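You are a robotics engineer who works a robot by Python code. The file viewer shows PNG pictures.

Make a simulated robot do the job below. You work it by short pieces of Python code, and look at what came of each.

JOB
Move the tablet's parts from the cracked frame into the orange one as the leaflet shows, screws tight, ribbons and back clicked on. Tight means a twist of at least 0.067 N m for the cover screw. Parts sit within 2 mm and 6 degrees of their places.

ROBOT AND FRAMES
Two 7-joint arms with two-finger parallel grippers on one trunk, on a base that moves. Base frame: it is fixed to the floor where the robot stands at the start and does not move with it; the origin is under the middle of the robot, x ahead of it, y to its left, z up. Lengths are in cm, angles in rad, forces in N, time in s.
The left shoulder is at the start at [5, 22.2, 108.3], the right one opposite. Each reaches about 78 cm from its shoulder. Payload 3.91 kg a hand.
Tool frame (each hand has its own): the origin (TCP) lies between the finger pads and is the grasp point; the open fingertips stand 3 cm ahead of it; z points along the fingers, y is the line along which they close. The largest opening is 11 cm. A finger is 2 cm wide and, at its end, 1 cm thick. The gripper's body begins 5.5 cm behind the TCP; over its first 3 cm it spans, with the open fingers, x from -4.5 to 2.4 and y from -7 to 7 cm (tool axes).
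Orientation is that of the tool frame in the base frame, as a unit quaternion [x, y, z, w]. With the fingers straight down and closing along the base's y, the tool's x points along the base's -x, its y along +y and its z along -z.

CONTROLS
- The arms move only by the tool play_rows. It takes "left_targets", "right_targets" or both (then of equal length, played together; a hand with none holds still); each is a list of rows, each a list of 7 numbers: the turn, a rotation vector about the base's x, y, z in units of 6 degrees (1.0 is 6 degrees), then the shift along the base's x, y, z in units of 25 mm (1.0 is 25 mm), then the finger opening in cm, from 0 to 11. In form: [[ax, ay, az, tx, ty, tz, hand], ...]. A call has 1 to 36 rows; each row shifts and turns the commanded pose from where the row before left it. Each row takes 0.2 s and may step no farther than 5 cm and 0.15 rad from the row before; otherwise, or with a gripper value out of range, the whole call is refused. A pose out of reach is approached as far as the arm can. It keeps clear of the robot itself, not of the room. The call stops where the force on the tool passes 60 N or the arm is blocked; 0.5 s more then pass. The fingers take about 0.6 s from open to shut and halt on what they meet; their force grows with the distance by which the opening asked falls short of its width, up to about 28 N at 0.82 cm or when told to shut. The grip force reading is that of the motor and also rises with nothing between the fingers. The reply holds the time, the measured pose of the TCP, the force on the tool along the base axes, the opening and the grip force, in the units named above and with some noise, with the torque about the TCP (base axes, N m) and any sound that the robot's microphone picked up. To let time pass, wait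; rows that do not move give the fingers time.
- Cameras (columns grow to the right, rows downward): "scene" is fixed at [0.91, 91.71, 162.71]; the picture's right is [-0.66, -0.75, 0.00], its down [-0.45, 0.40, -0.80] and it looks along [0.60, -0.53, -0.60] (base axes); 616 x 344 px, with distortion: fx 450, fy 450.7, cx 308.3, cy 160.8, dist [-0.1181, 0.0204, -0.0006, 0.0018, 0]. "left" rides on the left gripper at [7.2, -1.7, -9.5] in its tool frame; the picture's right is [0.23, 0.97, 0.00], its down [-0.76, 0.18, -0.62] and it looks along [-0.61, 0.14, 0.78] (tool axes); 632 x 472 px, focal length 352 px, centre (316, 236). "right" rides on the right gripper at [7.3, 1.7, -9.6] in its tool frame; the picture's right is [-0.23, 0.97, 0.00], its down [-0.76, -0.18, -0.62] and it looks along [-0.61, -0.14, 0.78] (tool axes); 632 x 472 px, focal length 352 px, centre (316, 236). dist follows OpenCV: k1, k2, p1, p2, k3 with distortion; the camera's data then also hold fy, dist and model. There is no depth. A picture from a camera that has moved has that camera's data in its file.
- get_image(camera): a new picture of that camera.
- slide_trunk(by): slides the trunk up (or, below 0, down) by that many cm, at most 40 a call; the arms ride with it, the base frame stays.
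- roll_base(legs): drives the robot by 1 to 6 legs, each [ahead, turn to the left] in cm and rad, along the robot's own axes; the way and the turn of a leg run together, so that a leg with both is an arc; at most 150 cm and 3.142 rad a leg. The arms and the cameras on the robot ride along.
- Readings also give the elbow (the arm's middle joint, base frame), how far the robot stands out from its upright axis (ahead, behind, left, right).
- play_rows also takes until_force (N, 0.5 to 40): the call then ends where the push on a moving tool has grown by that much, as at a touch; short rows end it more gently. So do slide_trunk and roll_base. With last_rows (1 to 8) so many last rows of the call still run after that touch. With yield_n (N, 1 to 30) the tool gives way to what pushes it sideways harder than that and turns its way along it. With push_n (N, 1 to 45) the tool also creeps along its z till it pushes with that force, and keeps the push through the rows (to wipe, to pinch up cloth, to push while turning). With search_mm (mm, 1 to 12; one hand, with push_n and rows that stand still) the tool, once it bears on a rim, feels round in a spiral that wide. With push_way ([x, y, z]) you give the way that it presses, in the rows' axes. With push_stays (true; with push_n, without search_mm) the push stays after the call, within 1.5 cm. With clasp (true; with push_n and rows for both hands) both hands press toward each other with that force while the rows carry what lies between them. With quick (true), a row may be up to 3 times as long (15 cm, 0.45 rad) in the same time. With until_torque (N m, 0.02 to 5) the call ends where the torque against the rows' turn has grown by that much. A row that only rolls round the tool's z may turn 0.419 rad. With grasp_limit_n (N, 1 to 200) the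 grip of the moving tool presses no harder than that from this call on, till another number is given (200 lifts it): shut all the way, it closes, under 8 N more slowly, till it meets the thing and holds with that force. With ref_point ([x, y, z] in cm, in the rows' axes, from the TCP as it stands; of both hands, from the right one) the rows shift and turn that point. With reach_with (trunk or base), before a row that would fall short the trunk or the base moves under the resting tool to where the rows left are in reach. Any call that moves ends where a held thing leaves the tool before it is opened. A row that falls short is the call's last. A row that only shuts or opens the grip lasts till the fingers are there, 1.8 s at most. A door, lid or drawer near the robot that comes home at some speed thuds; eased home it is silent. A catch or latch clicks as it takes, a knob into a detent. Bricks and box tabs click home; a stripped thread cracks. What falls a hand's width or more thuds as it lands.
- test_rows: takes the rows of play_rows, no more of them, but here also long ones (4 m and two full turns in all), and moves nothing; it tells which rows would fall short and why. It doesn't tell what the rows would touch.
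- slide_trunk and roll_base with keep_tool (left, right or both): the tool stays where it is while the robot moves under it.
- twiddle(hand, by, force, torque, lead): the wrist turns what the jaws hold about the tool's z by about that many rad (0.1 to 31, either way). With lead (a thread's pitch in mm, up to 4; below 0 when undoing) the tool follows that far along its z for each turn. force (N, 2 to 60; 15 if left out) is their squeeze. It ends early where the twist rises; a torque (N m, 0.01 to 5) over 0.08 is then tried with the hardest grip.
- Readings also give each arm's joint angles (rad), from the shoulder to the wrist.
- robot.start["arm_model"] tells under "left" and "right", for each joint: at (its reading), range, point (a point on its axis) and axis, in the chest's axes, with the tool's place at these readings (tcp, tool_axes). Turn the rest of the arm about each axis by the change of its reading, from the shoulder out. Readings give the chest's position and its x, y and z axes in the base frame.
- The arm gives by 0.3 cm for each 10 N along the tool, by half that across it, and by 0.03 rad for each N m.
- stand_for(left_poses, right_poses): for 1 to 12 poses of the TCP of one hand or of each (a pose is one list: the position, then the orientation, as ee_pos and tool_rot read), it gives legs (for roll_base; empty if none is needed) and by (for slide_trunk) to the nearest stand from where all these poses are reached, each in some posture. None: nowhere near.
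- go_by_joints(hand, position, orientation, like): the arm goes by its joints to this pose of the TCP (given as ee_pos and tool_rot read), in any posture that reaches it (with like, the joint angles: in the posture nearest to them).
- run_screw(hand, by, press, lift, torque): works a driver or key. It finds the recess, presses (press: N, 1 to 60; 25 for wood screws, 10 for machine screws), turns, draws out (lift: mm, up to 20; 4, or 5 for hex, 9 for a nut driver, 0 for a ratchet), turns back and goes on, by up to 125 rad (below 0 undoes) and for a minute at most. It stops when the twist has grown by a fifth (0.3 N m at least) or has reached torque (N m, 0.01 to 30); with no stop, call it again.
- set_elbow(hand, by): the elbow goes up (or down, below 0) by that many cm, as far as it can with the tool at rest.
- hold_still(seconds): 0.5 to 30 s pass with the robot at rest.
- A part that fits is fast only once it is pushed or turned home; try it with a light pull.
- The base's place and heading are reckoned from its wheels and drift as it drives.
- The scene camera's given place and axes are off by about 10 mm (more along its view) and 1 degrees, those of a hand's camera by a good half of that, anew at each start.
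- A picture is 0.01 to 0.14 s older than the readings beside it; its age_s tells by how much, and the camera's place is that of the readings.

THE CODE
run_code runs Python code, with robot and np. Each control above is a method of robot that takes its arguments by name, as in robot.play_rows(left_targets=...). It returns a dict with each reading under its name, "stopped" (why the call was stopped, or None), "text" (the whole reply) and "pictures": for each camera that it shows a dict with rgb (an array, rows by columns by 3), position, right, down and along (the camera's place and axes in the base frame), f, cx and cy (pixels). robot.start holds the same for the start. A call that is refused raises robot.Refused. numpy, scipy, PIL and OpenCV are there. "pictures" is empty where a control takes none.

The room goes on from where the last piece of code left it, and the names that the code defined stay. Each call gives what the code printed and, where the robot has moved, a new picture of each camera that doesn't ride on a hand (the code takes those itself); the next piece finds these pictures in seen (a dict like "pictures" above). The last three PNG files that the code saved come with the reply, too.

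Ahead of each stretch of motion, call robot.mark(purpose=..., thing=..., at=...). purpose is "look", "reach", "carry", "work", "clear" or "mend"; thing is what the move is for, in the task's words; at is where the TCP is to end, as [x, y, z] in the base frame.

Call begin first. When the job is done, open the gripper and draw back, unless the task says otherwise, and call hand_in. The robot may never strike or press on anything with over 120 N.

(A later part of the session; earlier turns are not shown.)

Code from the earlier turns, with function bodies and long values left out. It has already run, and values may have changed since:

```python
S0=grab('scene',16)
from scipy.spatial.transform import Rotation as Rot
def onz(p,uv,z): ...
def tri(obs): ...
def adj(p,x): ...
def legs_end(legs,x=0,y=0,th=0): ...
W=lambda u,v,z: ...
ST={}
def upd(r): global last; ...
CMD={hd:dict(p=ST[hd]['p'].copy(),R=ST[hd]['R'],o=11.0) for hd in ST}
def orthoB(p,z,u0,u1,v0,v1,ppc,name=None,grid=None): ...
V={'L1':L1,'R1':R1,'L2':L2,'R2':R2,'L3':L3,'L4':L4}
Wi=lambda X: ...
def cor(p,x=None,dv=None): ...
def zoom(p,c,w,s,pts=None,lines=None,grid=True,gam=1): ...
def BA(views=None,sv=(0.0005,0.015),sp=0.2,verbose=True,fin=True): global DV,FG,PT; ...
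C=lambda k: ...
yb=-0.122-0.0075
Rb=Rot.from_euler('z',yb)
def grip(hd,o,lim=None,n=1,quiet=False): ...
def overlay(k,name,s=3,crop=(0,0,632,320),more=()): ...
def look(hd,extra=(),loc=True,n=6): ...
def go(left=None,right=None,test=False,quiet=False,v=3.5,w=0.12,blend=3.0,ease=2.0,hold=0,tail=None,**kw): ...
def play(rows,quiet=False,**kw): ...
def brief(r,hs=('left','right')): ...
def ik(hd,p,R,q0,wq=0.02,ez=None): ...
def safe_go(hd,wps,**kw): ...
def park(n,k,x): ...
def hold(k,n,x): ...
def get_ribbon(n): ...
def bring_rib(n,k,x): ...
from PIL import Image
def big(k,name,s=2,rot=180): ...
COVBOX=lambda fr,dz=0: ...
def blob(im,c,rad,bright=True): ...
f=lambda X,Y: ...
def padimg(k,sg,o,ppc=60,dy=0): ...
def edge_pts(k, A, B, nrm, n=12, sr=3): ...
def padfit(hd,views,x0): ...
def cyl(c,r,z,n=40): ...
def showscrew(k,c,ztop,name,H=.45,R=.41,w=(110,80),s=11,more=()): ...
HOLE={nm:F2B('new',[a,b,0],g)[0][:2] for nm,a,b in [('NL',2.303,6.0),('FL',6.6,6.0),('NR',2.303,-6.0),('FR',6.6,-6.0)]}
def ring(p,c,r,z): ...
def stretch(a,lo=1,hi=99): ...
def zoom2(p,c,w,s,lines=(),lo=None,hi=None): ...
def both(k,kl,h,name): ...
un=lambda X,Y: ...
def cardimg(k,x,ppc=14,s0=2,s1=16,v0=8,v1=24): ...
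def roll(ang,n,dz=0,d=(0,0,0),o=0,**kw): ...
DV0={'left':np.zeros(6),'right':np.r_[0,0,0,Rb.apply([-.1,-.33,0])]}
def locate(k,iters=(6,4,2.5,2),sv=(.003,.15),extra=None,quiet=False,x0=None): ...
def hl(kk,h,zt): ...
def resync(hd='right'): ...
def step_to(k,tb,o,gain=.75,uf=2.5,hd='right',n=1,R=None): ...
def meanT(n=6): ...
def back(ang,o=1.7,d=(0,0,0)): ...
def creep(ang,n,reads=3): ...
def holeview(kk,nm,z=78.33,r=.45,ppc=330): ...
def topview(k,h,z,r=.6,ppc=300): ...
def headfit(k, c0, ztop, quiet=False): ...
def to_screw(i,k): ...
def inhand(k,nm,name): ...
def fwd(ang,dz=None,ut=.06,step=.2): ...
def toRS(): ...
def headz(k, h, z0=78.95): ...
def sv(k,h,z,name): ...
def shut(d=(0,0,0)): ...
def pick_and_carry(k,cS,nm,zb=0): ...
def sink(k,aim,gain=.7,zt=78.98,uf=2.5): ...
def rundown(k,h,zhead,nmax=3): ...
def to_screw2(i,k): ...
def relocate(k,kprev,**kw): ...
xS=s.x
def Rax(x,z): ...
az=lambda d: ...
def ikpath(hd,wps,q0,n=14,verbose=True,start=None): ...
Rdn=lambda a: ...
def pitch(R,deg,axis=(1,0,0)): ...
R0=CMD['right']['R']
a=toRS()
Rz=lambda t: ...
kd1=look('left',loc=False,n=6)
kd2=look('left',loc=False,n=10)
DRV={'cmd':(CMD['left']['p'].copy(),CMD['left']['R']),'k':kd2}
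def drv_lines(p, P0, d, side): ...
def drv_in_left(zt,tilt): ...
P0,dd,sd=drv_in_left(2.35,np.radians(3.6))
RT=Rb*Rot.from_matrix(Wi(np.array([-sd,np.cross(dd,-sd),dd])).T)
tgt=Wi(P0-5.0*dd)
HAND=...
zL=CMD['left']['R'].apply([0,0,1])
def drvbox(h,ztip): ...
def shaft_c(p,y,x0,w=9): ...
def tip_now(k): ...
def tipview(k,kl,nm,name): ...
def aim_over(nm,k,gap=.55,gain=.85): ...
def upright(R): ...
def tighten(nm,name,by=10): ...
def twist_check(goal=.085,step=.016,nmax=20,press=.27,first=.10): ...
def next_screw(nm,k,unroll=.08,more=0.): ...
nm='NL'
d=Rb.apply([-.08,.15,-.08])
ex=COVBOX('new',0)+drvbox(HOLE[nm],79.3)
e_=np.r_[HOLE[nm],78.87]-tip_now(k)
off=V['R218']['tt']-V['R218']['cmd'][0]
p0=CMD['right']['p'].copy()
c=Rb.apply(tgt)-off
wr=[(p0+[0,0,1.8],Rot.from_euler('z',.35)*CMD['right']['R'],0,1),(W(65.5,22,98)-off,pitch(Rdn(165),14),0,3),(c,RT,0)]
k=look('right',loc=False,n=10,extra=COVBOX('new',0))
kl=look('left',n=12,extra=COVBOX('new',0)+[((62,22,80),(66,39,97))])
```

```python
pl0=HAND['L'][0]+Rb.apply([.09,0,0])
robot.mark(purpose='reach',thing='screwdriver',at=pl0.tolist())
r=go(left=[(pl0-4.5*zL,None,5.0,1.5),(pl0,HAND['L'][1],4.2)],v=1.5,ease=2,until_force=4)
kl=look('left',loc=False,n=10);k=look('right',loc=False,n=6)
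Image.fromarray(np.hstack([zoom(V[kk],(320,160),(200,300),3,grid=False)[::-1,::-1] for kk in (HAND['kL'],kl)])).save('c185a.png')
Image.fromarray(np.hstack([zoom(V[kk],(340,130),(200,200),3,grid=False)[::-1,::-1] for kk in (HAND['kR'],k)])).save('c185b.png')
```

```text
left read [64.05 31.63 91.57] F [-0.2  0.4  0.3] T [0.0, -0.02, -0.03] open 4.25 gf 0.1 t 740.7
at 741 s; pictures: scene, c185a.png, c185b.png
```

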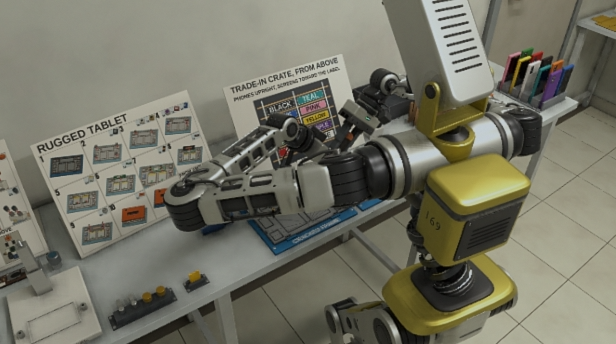

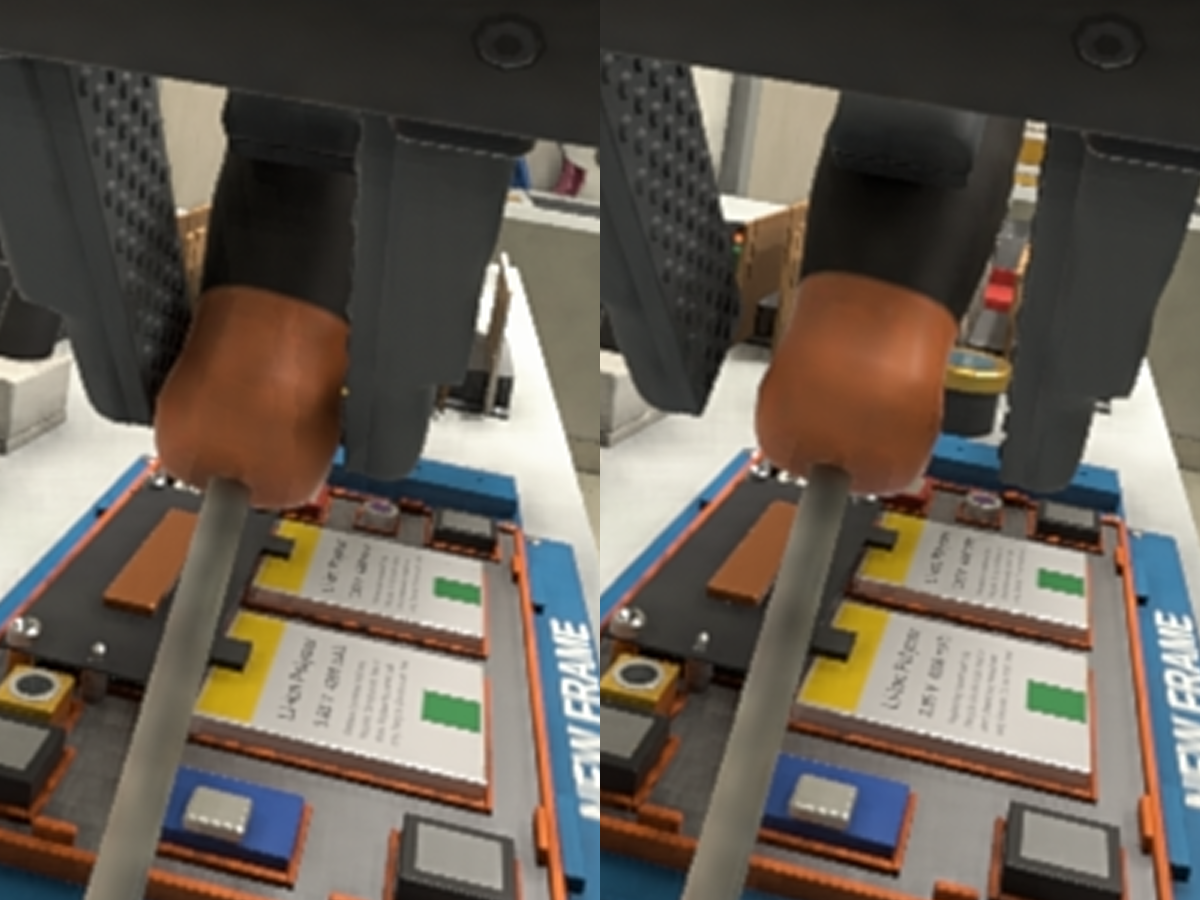

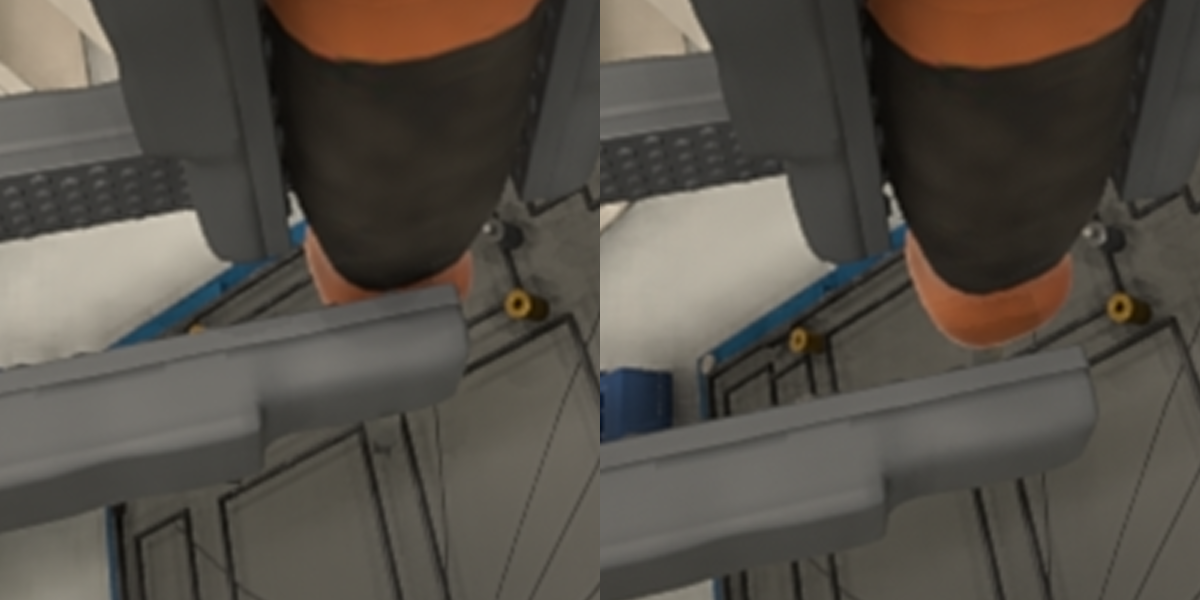

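```python
r=grip('left',0.,200);brief(r,['right'])
assert 2.4<r['left_opening']<2.9
robot.mark(purpose='clear',thing='screwdriver',at=(CMD['right']['p']-10*dd).tolist())
grip('right',4.8)
safe_go('right',[(CMD['right']['p']-10*dd,None,4.8)],v=2,ease=2)
kl=look('left',loc=False,n=10)
Image.fromarray(np.hstack([zoom(V[kk],(320,160),(200,300),3,grid=False)[::-1,::-1] for kk in (kd2,kl)])).save('c186a.png')
```

```text
left read [64.06 31.63 91.57] F [-0.6 -1.  -0.4] T [0.01, -0.01, 0.0] open 2.66 gf 28.3 t 741.3
right read [64.02 26.54 94.02] F [-0.1 -0.2 -1.2] T [-0.02, 0.0, -0.02] open 2.91 gf 27.9 t 741.3
right read [64.03 26.54 94.03] F [0.7 0.1 0.3] T [0.02, -0.01, -0.01] open 4.8 gf 0.1 t 742.1
right read [ 63.94  19.89 101.44] F [ 0.1 -0.5 -0.1] T [0.0, -0.03, 0.0] open 4.8 gf 0.0 t 744.1
at 744 s; pictures: scene, c186a.png
```

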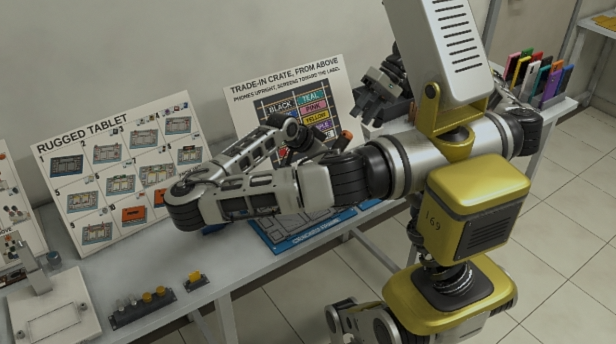

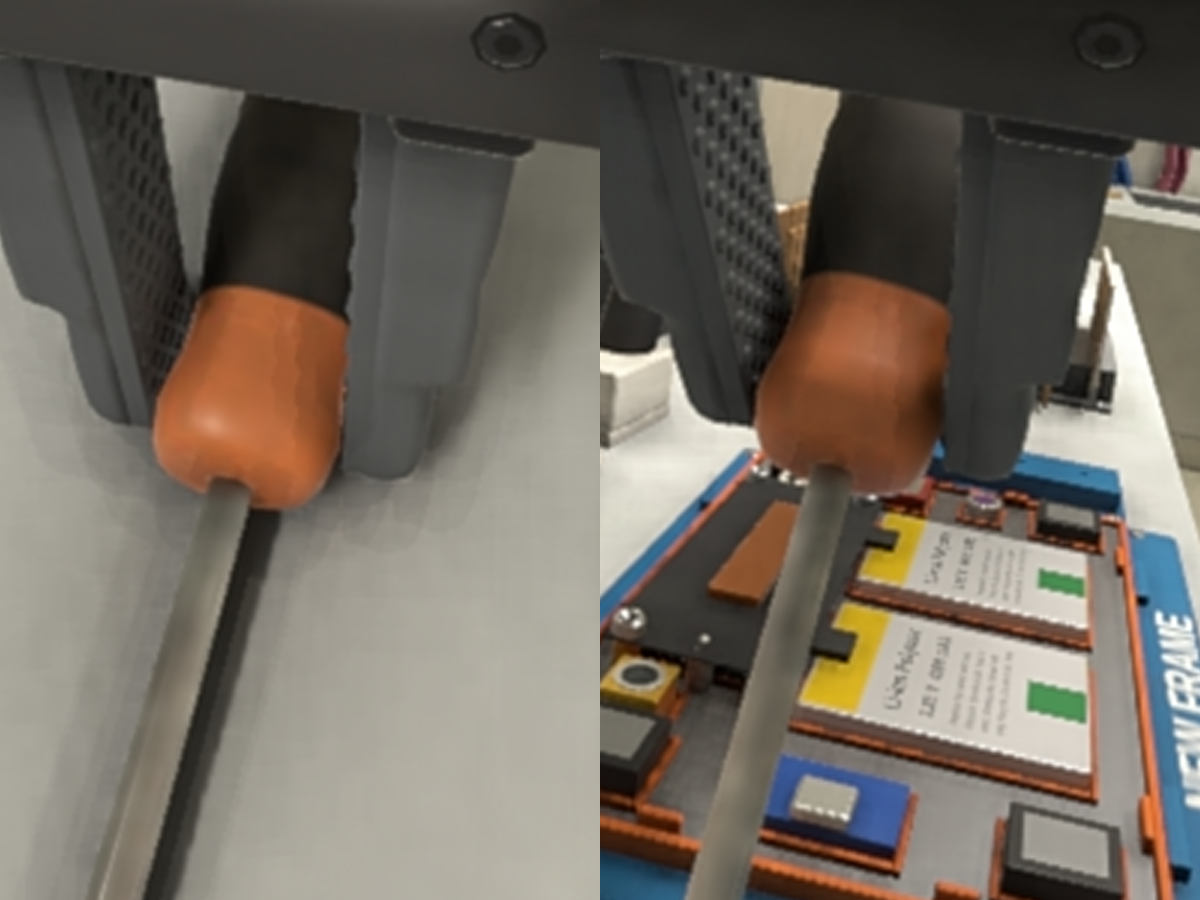

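```python
pS0=adj(S0,xS);pS0['rgb']=S0['rgb']
im=orthoB(pS0,77.6,50,110,-110,-10,12,grid=10);Image.fromarray(im).save('c187a.png')
for kk,p_ in [('R0',cor(dict(R0,hand='right'))),('R1',C('R1'))]:
    print(kk,Wi(p_['position']))
a=orthoB(cor(dict(R0,hand='right')),77.6,50,110,-110,-10,12,grid=10);Image.fromarray(a).save('c187b.png')
Image.fromarray(orthoB(C('R1'),77.6,50,110,-110,-10,12,grid=10)).save('c187c.png')
```

```text
Traceback (most recent call last):
  File "code207", line 4, in <module>
    for kk,p_ in [('R0',cor(dict(R0,hand='right'))),('R1',C('R1'))]:
                            ~~~~^^^^^^^^^^^^^^^^^
TypeError: Single rotation is not subscriptable.
at 744 s; pictures: c187a.png
```

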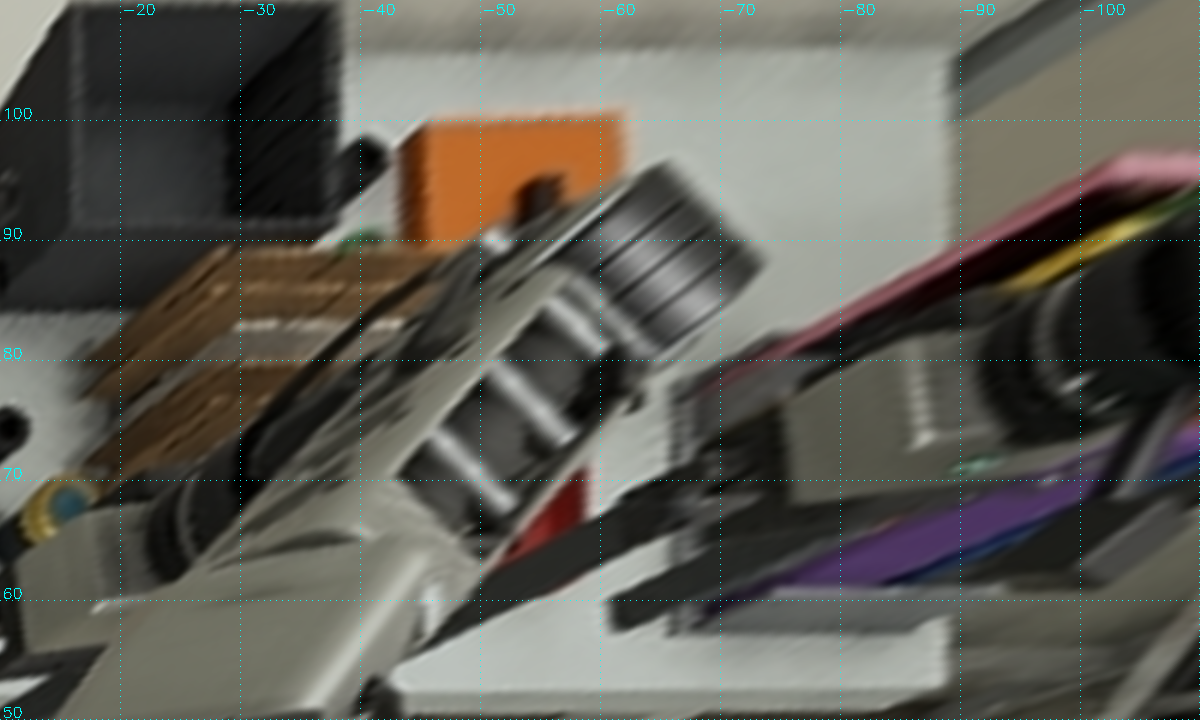

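```python
PR0=dict(robot.start['pictures']['right'],hand='right')
Xa,e=tri([(cor(PR0),un(1203,290)),(pS0,(300+708/5,20+345/5))]);print('guess',Wi(Xa),e)
for z in (76.1,77.0,77.9): print(z,'R0 top corner',Wi(onz(cor(PR0),un(1203,291),z)),'bottom',Wi(onz(cor(PR0),un(1202,309),z)),'R1',Wi(onz(C('R1'),un(1240,311),z)),'scene',Wi(onz(pS0,(422.2,80.6),z)),Wi(onz(pS0,(446.4,71.7),z)))
Xb,e=tri([(C('R1'),un(1239,311)),(pS0,(422.2,80.6))]);print(Wi(Xb),e)
Image.fromarray(np.hstack([zoom(PR0,(40,320),(60,60),10)[::-1,::-1],zoom(V['R1'],(20,310),(60,60),10)[::-1,::-1]])).save('c188a.png')
pose=lambda tb,R:np.r_[Rb.apply(tb),R.as_quat()].tolist()
r=robot.stand_for(right_poses=[pose([88,-53.5,81.3],Rdn(180)),pose([88,-53.5,92],Rdn(180)),pose([64.7,12.5,82.5],Rdn(90))]);print(r['text'])
```

```text
guess [ 213.94 -220.26  -30.87] [4.767159216761285, 4.767159216761299]
76.1 R0 top corner [ 77.91 -62.18  76.1 ] bottom [ 75.33 -60.44  76.1 ] R1 [ 99.64 -45.62  76.1 ] scene [101.83 -48.1   76.1 ] [102.28 -64.15  76.1 ]
77.0 R0 top corner [ 76.83 -60.9   77.  ] bottom [ 74.31 -59.19  77.  ] R1 [ 98.78 -44.2   77.  ] scene [100.64 -46.63  77.  ] [101.08 -62.51  77.  ]
77.9 R0 top corner [ 75.76 -59.61  77.9 ] bottom [ 73.28 -57.94  77.9 ] R1 [ 97.92 -42.77  77.9 ] scene [ 99.45 -45.16  77.9 ] [ 99.89 -60.87  77.9 ]
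[ 97.24 -41.99  79.09] [0.637647219193893, 0.6376472191939073]
legs: [[0.0, -1.429], [53.03, 0.0], [0.0, 3.0]]
by: 0.0
at 744 s; pictures: scene, c188a.png
```

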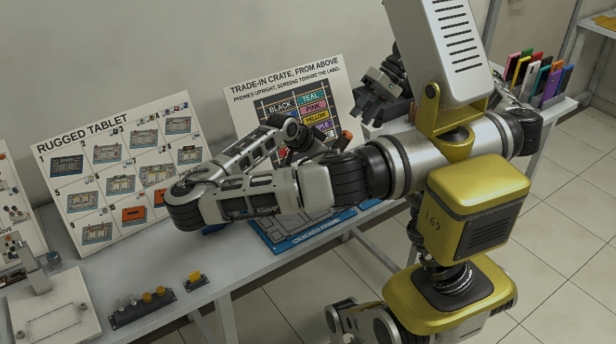

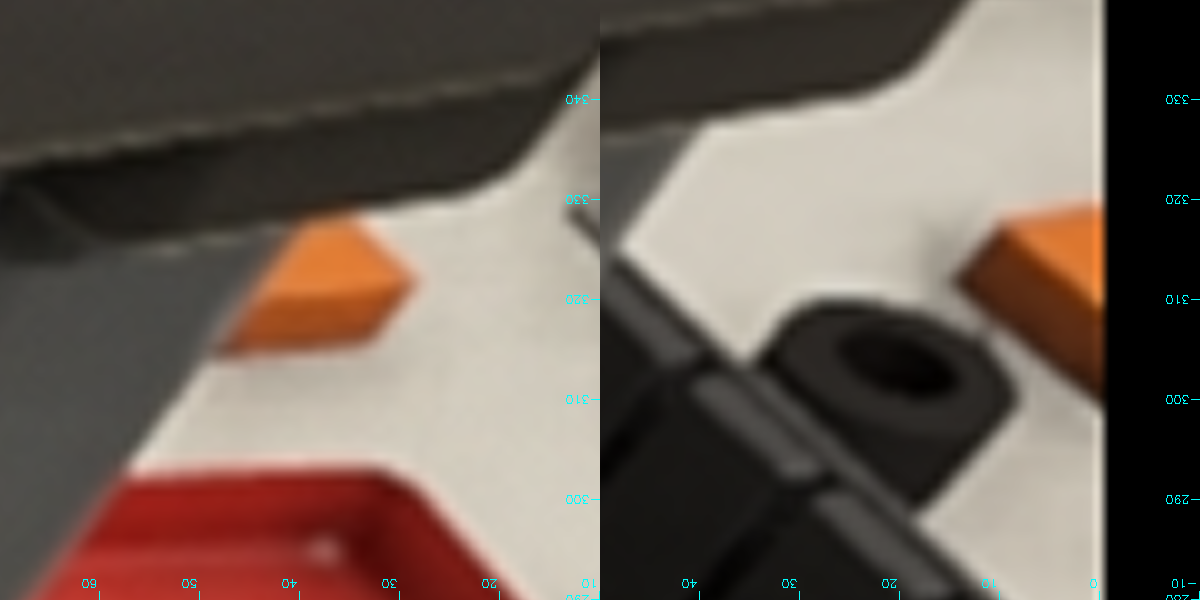

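```python
for nm_,p_,tp,bt in [('near-right',cor(PR0),(28.3,321.7),(33,315.4)),('far-left',C('R1'),(9.7,317.6),(14.3,311.7))]:
    B=onz(p_,bt,76.1);zs=np.arange(77,80,.02);T=np.array([onz(p_,tp,z) for z in zs]);i=np.argmin(np.linalg.norm(T[:,:2]-B[:2],axis=1));print(nm_,Wi(B),Wi(T[i]))
bx=np.array([33.04,22.5,0]);print('base bench',Wi(bx),np.degrees(-.332-yb))
e=legs_end(r['legs'],33.04,22.5,-.332);print('stand_for',Wi([e[0],e[1],0]),np.degrees(e[2]-yb))
def ik_at(hd,base,hdg,tb,R,q0,dz=0):
    # IK as if the base stood at bench (u,v) with heading hdg (deg, bench)
    th=np.radians(hdg)+yb;Rn=Rot.from_euler('z',-.332-th);B=W(base[0],base[1],0)
    p=bx+Rn.apply(Rb.apply(tb)-B)-[0,0,dz];return ik(hd,p,Rn*R,q0)
BK=np.array([87.5,-52.5])
for base,hdg in [((24,-12),35),((24,-15),30),((25,-20),35),((26,-24),40),((24,-10),45)]:
    out=[]
    for tb,R,q0 in [(np.r_[BK,81.5],Rdn(180),[1.5,1.4,-1.5,.8,-1.5,1.4,-1]),(np.r_[BK,93],Rdn(180),[1.5,1.4,-1.5,.8,-1.5,1.4,-1]),([64.7,12.5,82.8],Rdn(90),[1.5,.2,-1.5,1.5,-1.5,1.4,0]),([70,21,82],Rdn(90),[1.5,.2,-1.5,1.5,-1.5,1.4,0])]:
        q,e_=ik_at('right',base,hdg,tb,R,np.array(q0,float));out.append((q.round(1).tolist(),round(e_,1)))
    print(base,hdg);[print('   ',o) for o in out]
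```

```text
near-right [ 74.93 -59.69  76.1 ] [ 74.94 -59.67  77.54]
far-left [ 98.66 -44.19  76.1 ] [ 98.69 -44.16  77.44]
base bench [29.86 26.58  0.  ] -11.60239535139917
stand_for [ 26.64 -26.35   0.  ] 78.40927426365315
(24, -12) 35
    ([2.3, 1.6, -2.5, 1.1, -1.6, 1.4, -3.0], np.float64(2.1))
    ([0.9, 1.7, -0.9, 1.1, -1.6, 1.6, -3.0], np.float64(2.1))
    ([1.5, 0.3, -1.7, 1.4, -1.6, 1.5, 0.2], np.float64(0.0))
    ([1.5, -0.1, -1.6, 0.6, -1.6, 1.5, -0.2], np.float64(0.0))
(24, -15) 30
    ([1.0, 1.4, -1.2, 1.1, -1.6, 1.4, -3.0], np.float64(0.4))
    ([1.9, 1.4, -1.8, 1.1, -1.6, 1.7, -3.0], np.float64(0.2))
    ([1.5, 0.0, -1.7, 1.1, -1.6, 1.5, 0.1], np.float64(0.0))
    ([1.4, -0.4, -1.6, 0.2, -1.7, 1.4, -0.4], np.float64(2.6))
(25, -20) 35
    ([1.4, 1.6, -1.6, 1.3, -1.5, 1.3, -2.8], np.float64(0.0))
    ([1.6, 1.6, -1.4, 1.3, -1.6, 1.7, -2.8], np.float64(0.0))
    ([1.5, -0.0, -1.6, 1.0, -1.6, 1.5, 0.1], np.float64(0.0))
    ([1.4, -0.4, -1.6, 0.2, -1.7, 1.4, -0.4], np.float64(4.2))
(26, -24) 40
    ([1.4, 1.7, -1.7, 1.5, -1.5, 1.3, -2.7], np.float64(0.0))
    ([1.5, 1.7, -1.4, 1.5, -1.6, 1.7, -2.7], np.float64(0.0))
    ([1.5, -0.1, -1.6, 0.9, -1.6, 1.5, 0.0], np.float64(0.0))
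    ([1.4, -0.4, -1.2, 0.1, -2.0, 1.4, -0.4], np.float64(5.3))
(24, -10) 45
    ([1.6, 1.9, -1.9, 1.2, -1.6, 1.3, -3.0], np.float64(4.1))
    ([1.4, 2.0, -1.4, 1.2, -1.6, 1.6, -3.0], np.float64(4.3))
    ([1.5, 0.6, -1.6, 1.7, -1.7, 1.5, 0.3], np.float64(0.0))
    ([1.5, 0.3, -1.6, 1.1, -1.6, 1.4, 0.0], np.float64(0.0))
at 744 s; pictures: none, as the robot has not moved
```

```python
cD,RDc=DRV['cmd']
cD2=cD+Rb.apply([0,-.15,-.2])
wl=[(W(66,50,94),pitch(Rdn(125),-18),0,5),(W(68,70,92),Rdn(200),0,5),(cD2+Rb.apply([-.5,-1,7]),RDc,0,3),(cD2+[0,0,1.0],RDc,0)]
RLK=Rot.from_rotvec(Rb.apply(np.cross([0,0,-1],az(-48))*np.radians(18)))*Rdn(135)
print(Wi(RLK.apply([0,0,1])))
wr=[(W(58,2,104),Rdn(160),5.5,8),(W(53,-17,104),RLK,6)]
t=go(left=wl,right=wr,test=True,w=.13,v=3)
assert 'every row' in t['text']
robot.mark(purpose='carry',thing='screwdriver',at=cD2.tolist())
r=go(left=wl,right=wr,w=.13,v=3,ease=3)
print(ST['left']['q'],ST['right']['q'])
k=look('right',loc=False,n=10);DV[k]=DV0['right'];kl=look('left',loc=False,n=8)
big(k,'c189a.png')
Image.fromarray(np.hstack([zoom(V[kk],(320,160),(400,300),1,grid=False)[::-1,::-1] for kk in (kd2,kl)])).save('c189b.png')
```

```text
[ 0.21 -0.23 -0.95]
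31 rows; every row is in reach
left read [71.69 84.46 80.34] F [-0.1  1.2 -0.9] T [0.01, 0.01, 0.01] open 2.64 gf 28.1 t 750.9
right read [ 53.03 -17.16 103.96] F [0.6 0.6 0.4] T [-0.04, 0.01, 0.04] open 5.95 gf 0.1 t 750.9
[ 0.83  1.62 -1.18  1.2   1.74 -1.26  1.43] [ 1.88  1.52 -1.29  2.23 -1.5   1.95 -1.89]
at 751 s; pictures: scene, c189a.png, c189b.png
```

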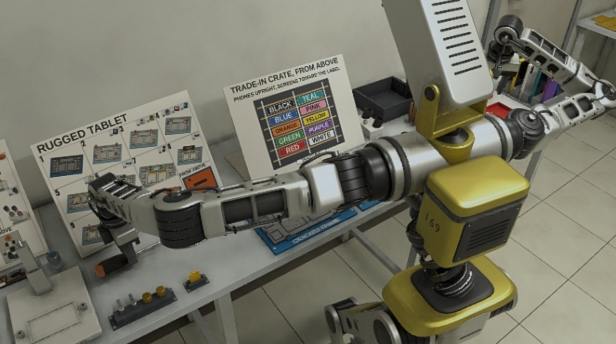

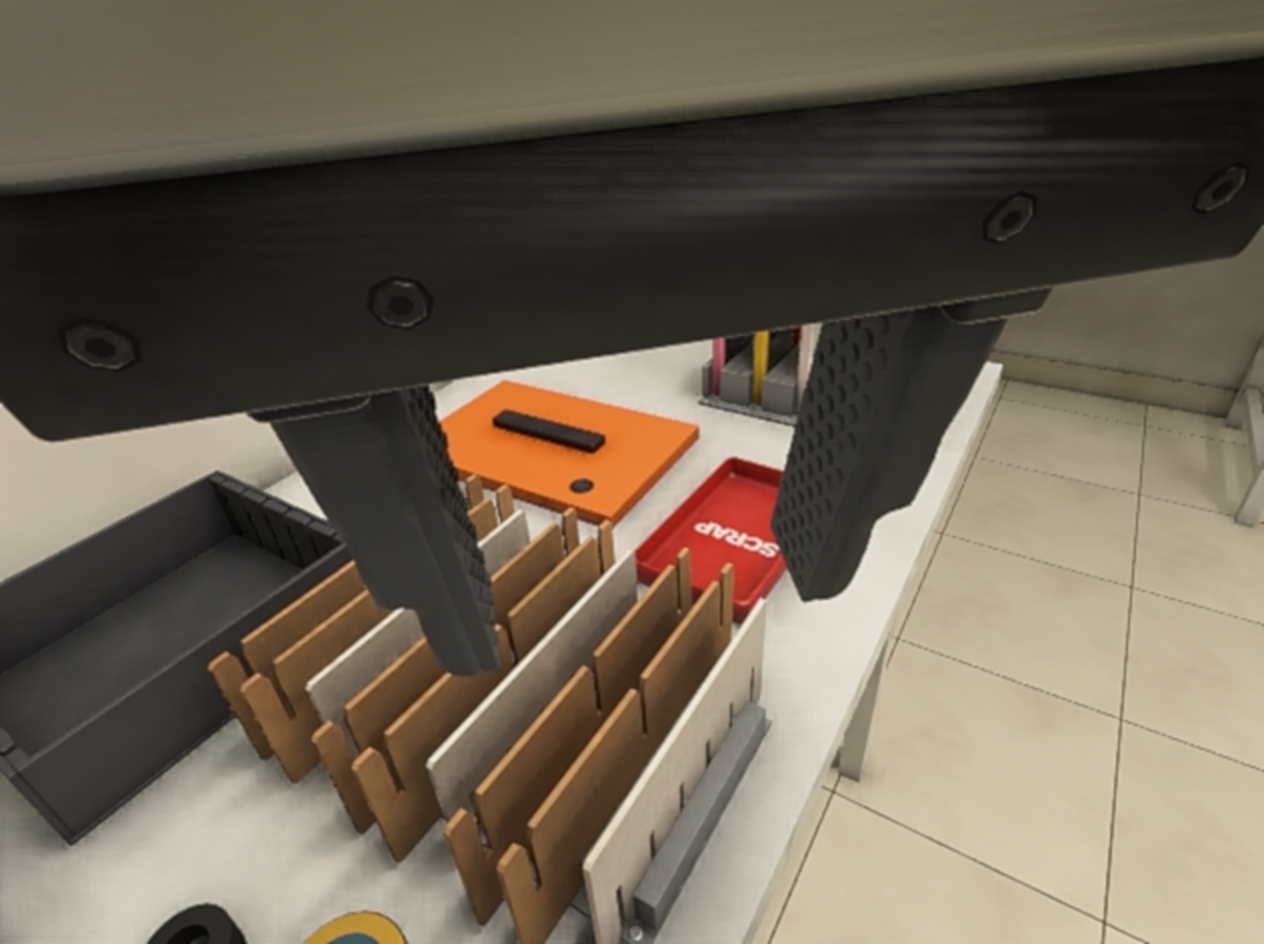

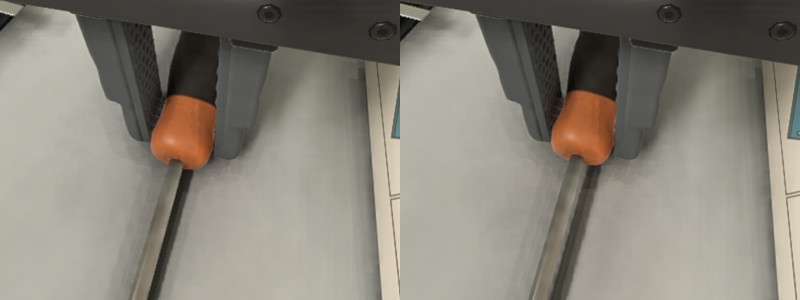

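```python
kB=k
r=play({'left':[[0,0,0,0,0,-.2/2.5,0]]*2+[[0,0,0,0,0,-.1/2.5,0]]*9},until_force=2.0)
print(Wi(ST['left']['p']))
assert r['stopped'] or r['left_wrist_force'][2]>0.8
robot.mark(purpose='clear',thing='screwdriver',at=(CMD['left']['p']+[0,0,8]).tolist())
grip('left',4.5)
kl=look('left',loc=False,n=8)
Image.fromarray(np.hstack([zoom(V[kk],(320,160),(300,320),2,grid=False)[::-1,::-1] for kk in (kd1,kl)])).save('c190a.png')
Image.fromarray(orthoB(C(kB),77.5,70,104,-66,-36,28,grid=2)).save('c190b.png')
```

```text
left read [71.77 84.54 79.47] F [-0.2  0.4 -0.1] T [0.02, 0.02, -0.01] open 2.64 gf 27.9 t 753.0
   ["stopped in row 8 (left hand): the force on the tool changed by as much as was asked; the commanded pose now lies on the row's line, as far along as the tool got"]
[71.77 84.54 79.47]
left read [71.77 84.54 79.46] F [0.  0.4 0.2] T [0.0, -0.02, -0.03] open 4.55 gf 0.1 t 753.5
at 754 s; pictures: scene, c190a.png, c190b.png
```

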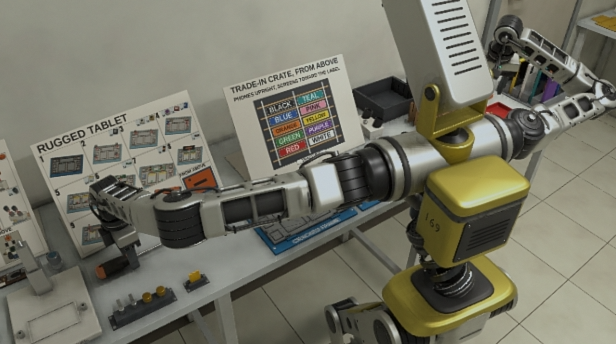

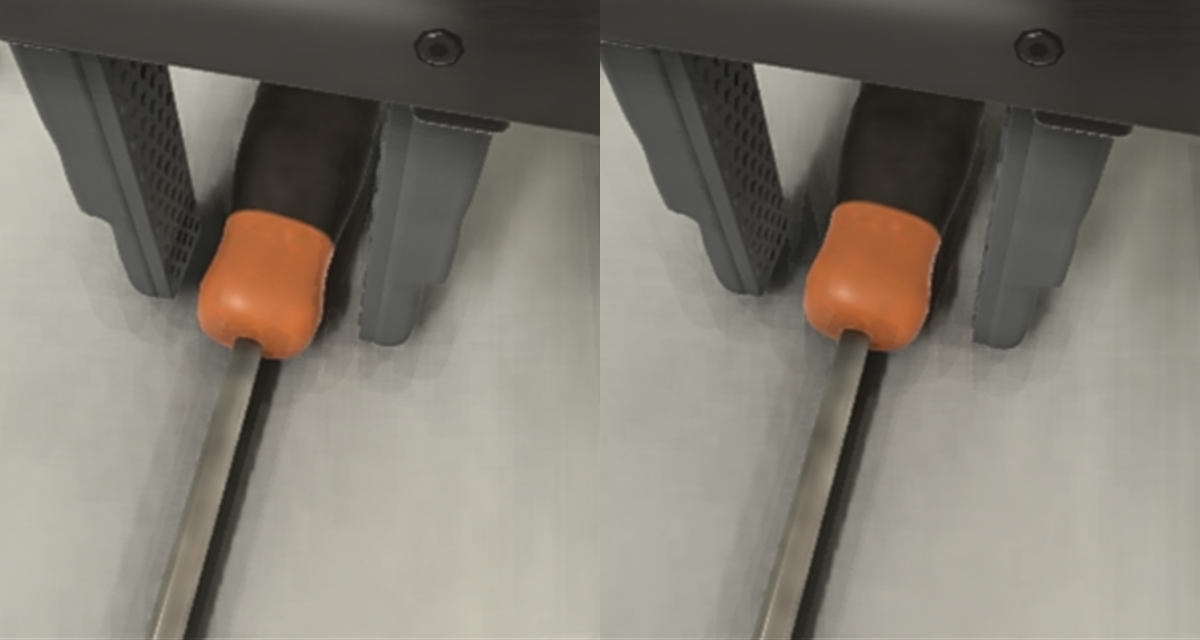

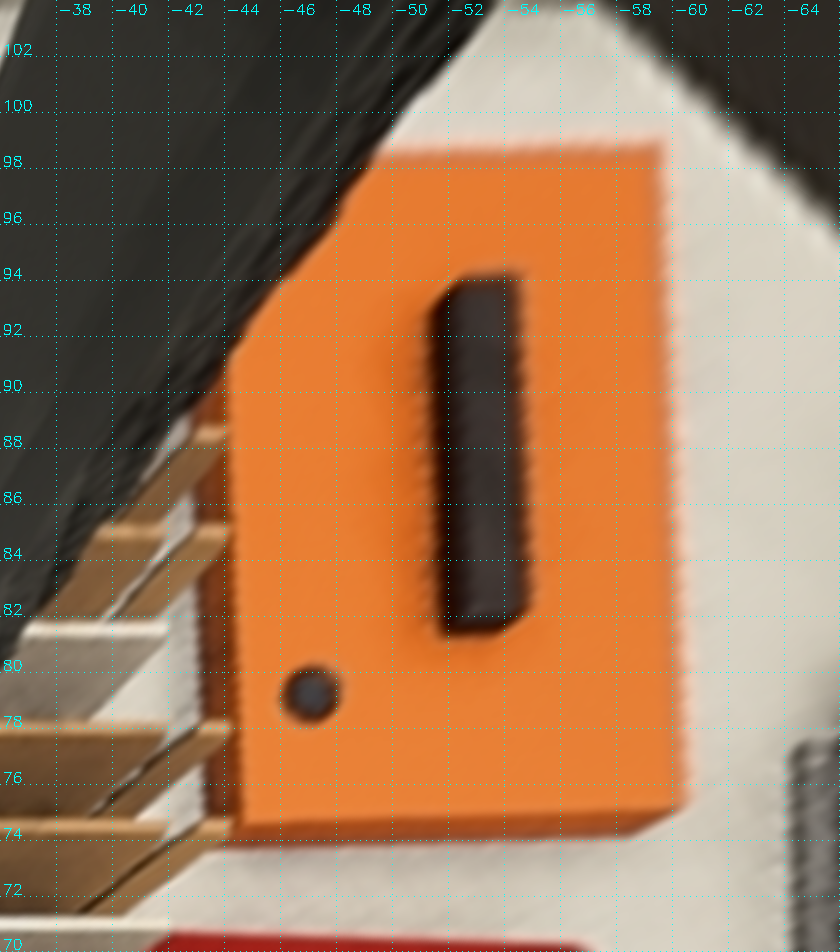

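```python
import inspect
print(last['text'])
print({h:(Wi(CMD[h]['p']),CMD[h]['o']) for h in CMD})
s=robot.get_image(camera='scene')['pictures']['scene']
Image.fromarray(s['rgb']).resize((1848,1032),Image.LANCZOS).save('d001.png')
big('kB' if 'kB' in V else kB,'d002.png',2,0)
```

```text
clock: 753.5
left_ee_pos: [82.09, 74.56, 79.46]
left_tool_rot: [-0.697, 0.717, -0.002, -0.004]
left_wrist_force: [0.1, 0.4, 0.2]
left_mean force: [0.15, 0.16, 0.34]
left_torque: [0.0, -0.02, -0.03]
left_opening: 4.55
left_grasp_force: 0.1
left_joint angles: [0.813, 1.614, -1.189, 1.197, 1.751, -1.241, 1.429]
left_elbow: [55.32, 69.73, 107.88]
right_ee_pos: [50.37, -23.84, 103.95]
right_tool_rot: [0.435, 0.887, -0.075, 0.135]
right_wrist_force: [0.2, 0.1, 0.0]
right_mean force: [-0.13, -0.06, -0.33]
right_torque: [0.02, -0.01, -0.02]
right_opening: 5.95
right_grasp_force: 0.1
right_joint angles: [1.881, 1.525, -1.292, 2.236, -1.501, 1.95, -1.89]
right_elbow: [23.44, -29.32, 109.08]
left joints allow a turn about the tool's z of: [4.363, -1.571]
trunk travel left (down, up): [-31.7, 16.5]
robot x, y, heading: [33.04, 22.49, -0.332]
stands out: [35.9, 29.3, 70.1, 58.1]
chest position: [32.72, 22.52, 107.54]
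chest axes: [[0.9456, -0.3253, 0.0], [0.3253, 0.9456, 0.0], [0.0, 0.0, 1.0]]
{'left': (array([71.84, 84.56, 79.47]), 4.5), 'right': (array([ 53., -17., 104.]), 6.0)}
at 754 s; pictures: d001.png, d002.png
```

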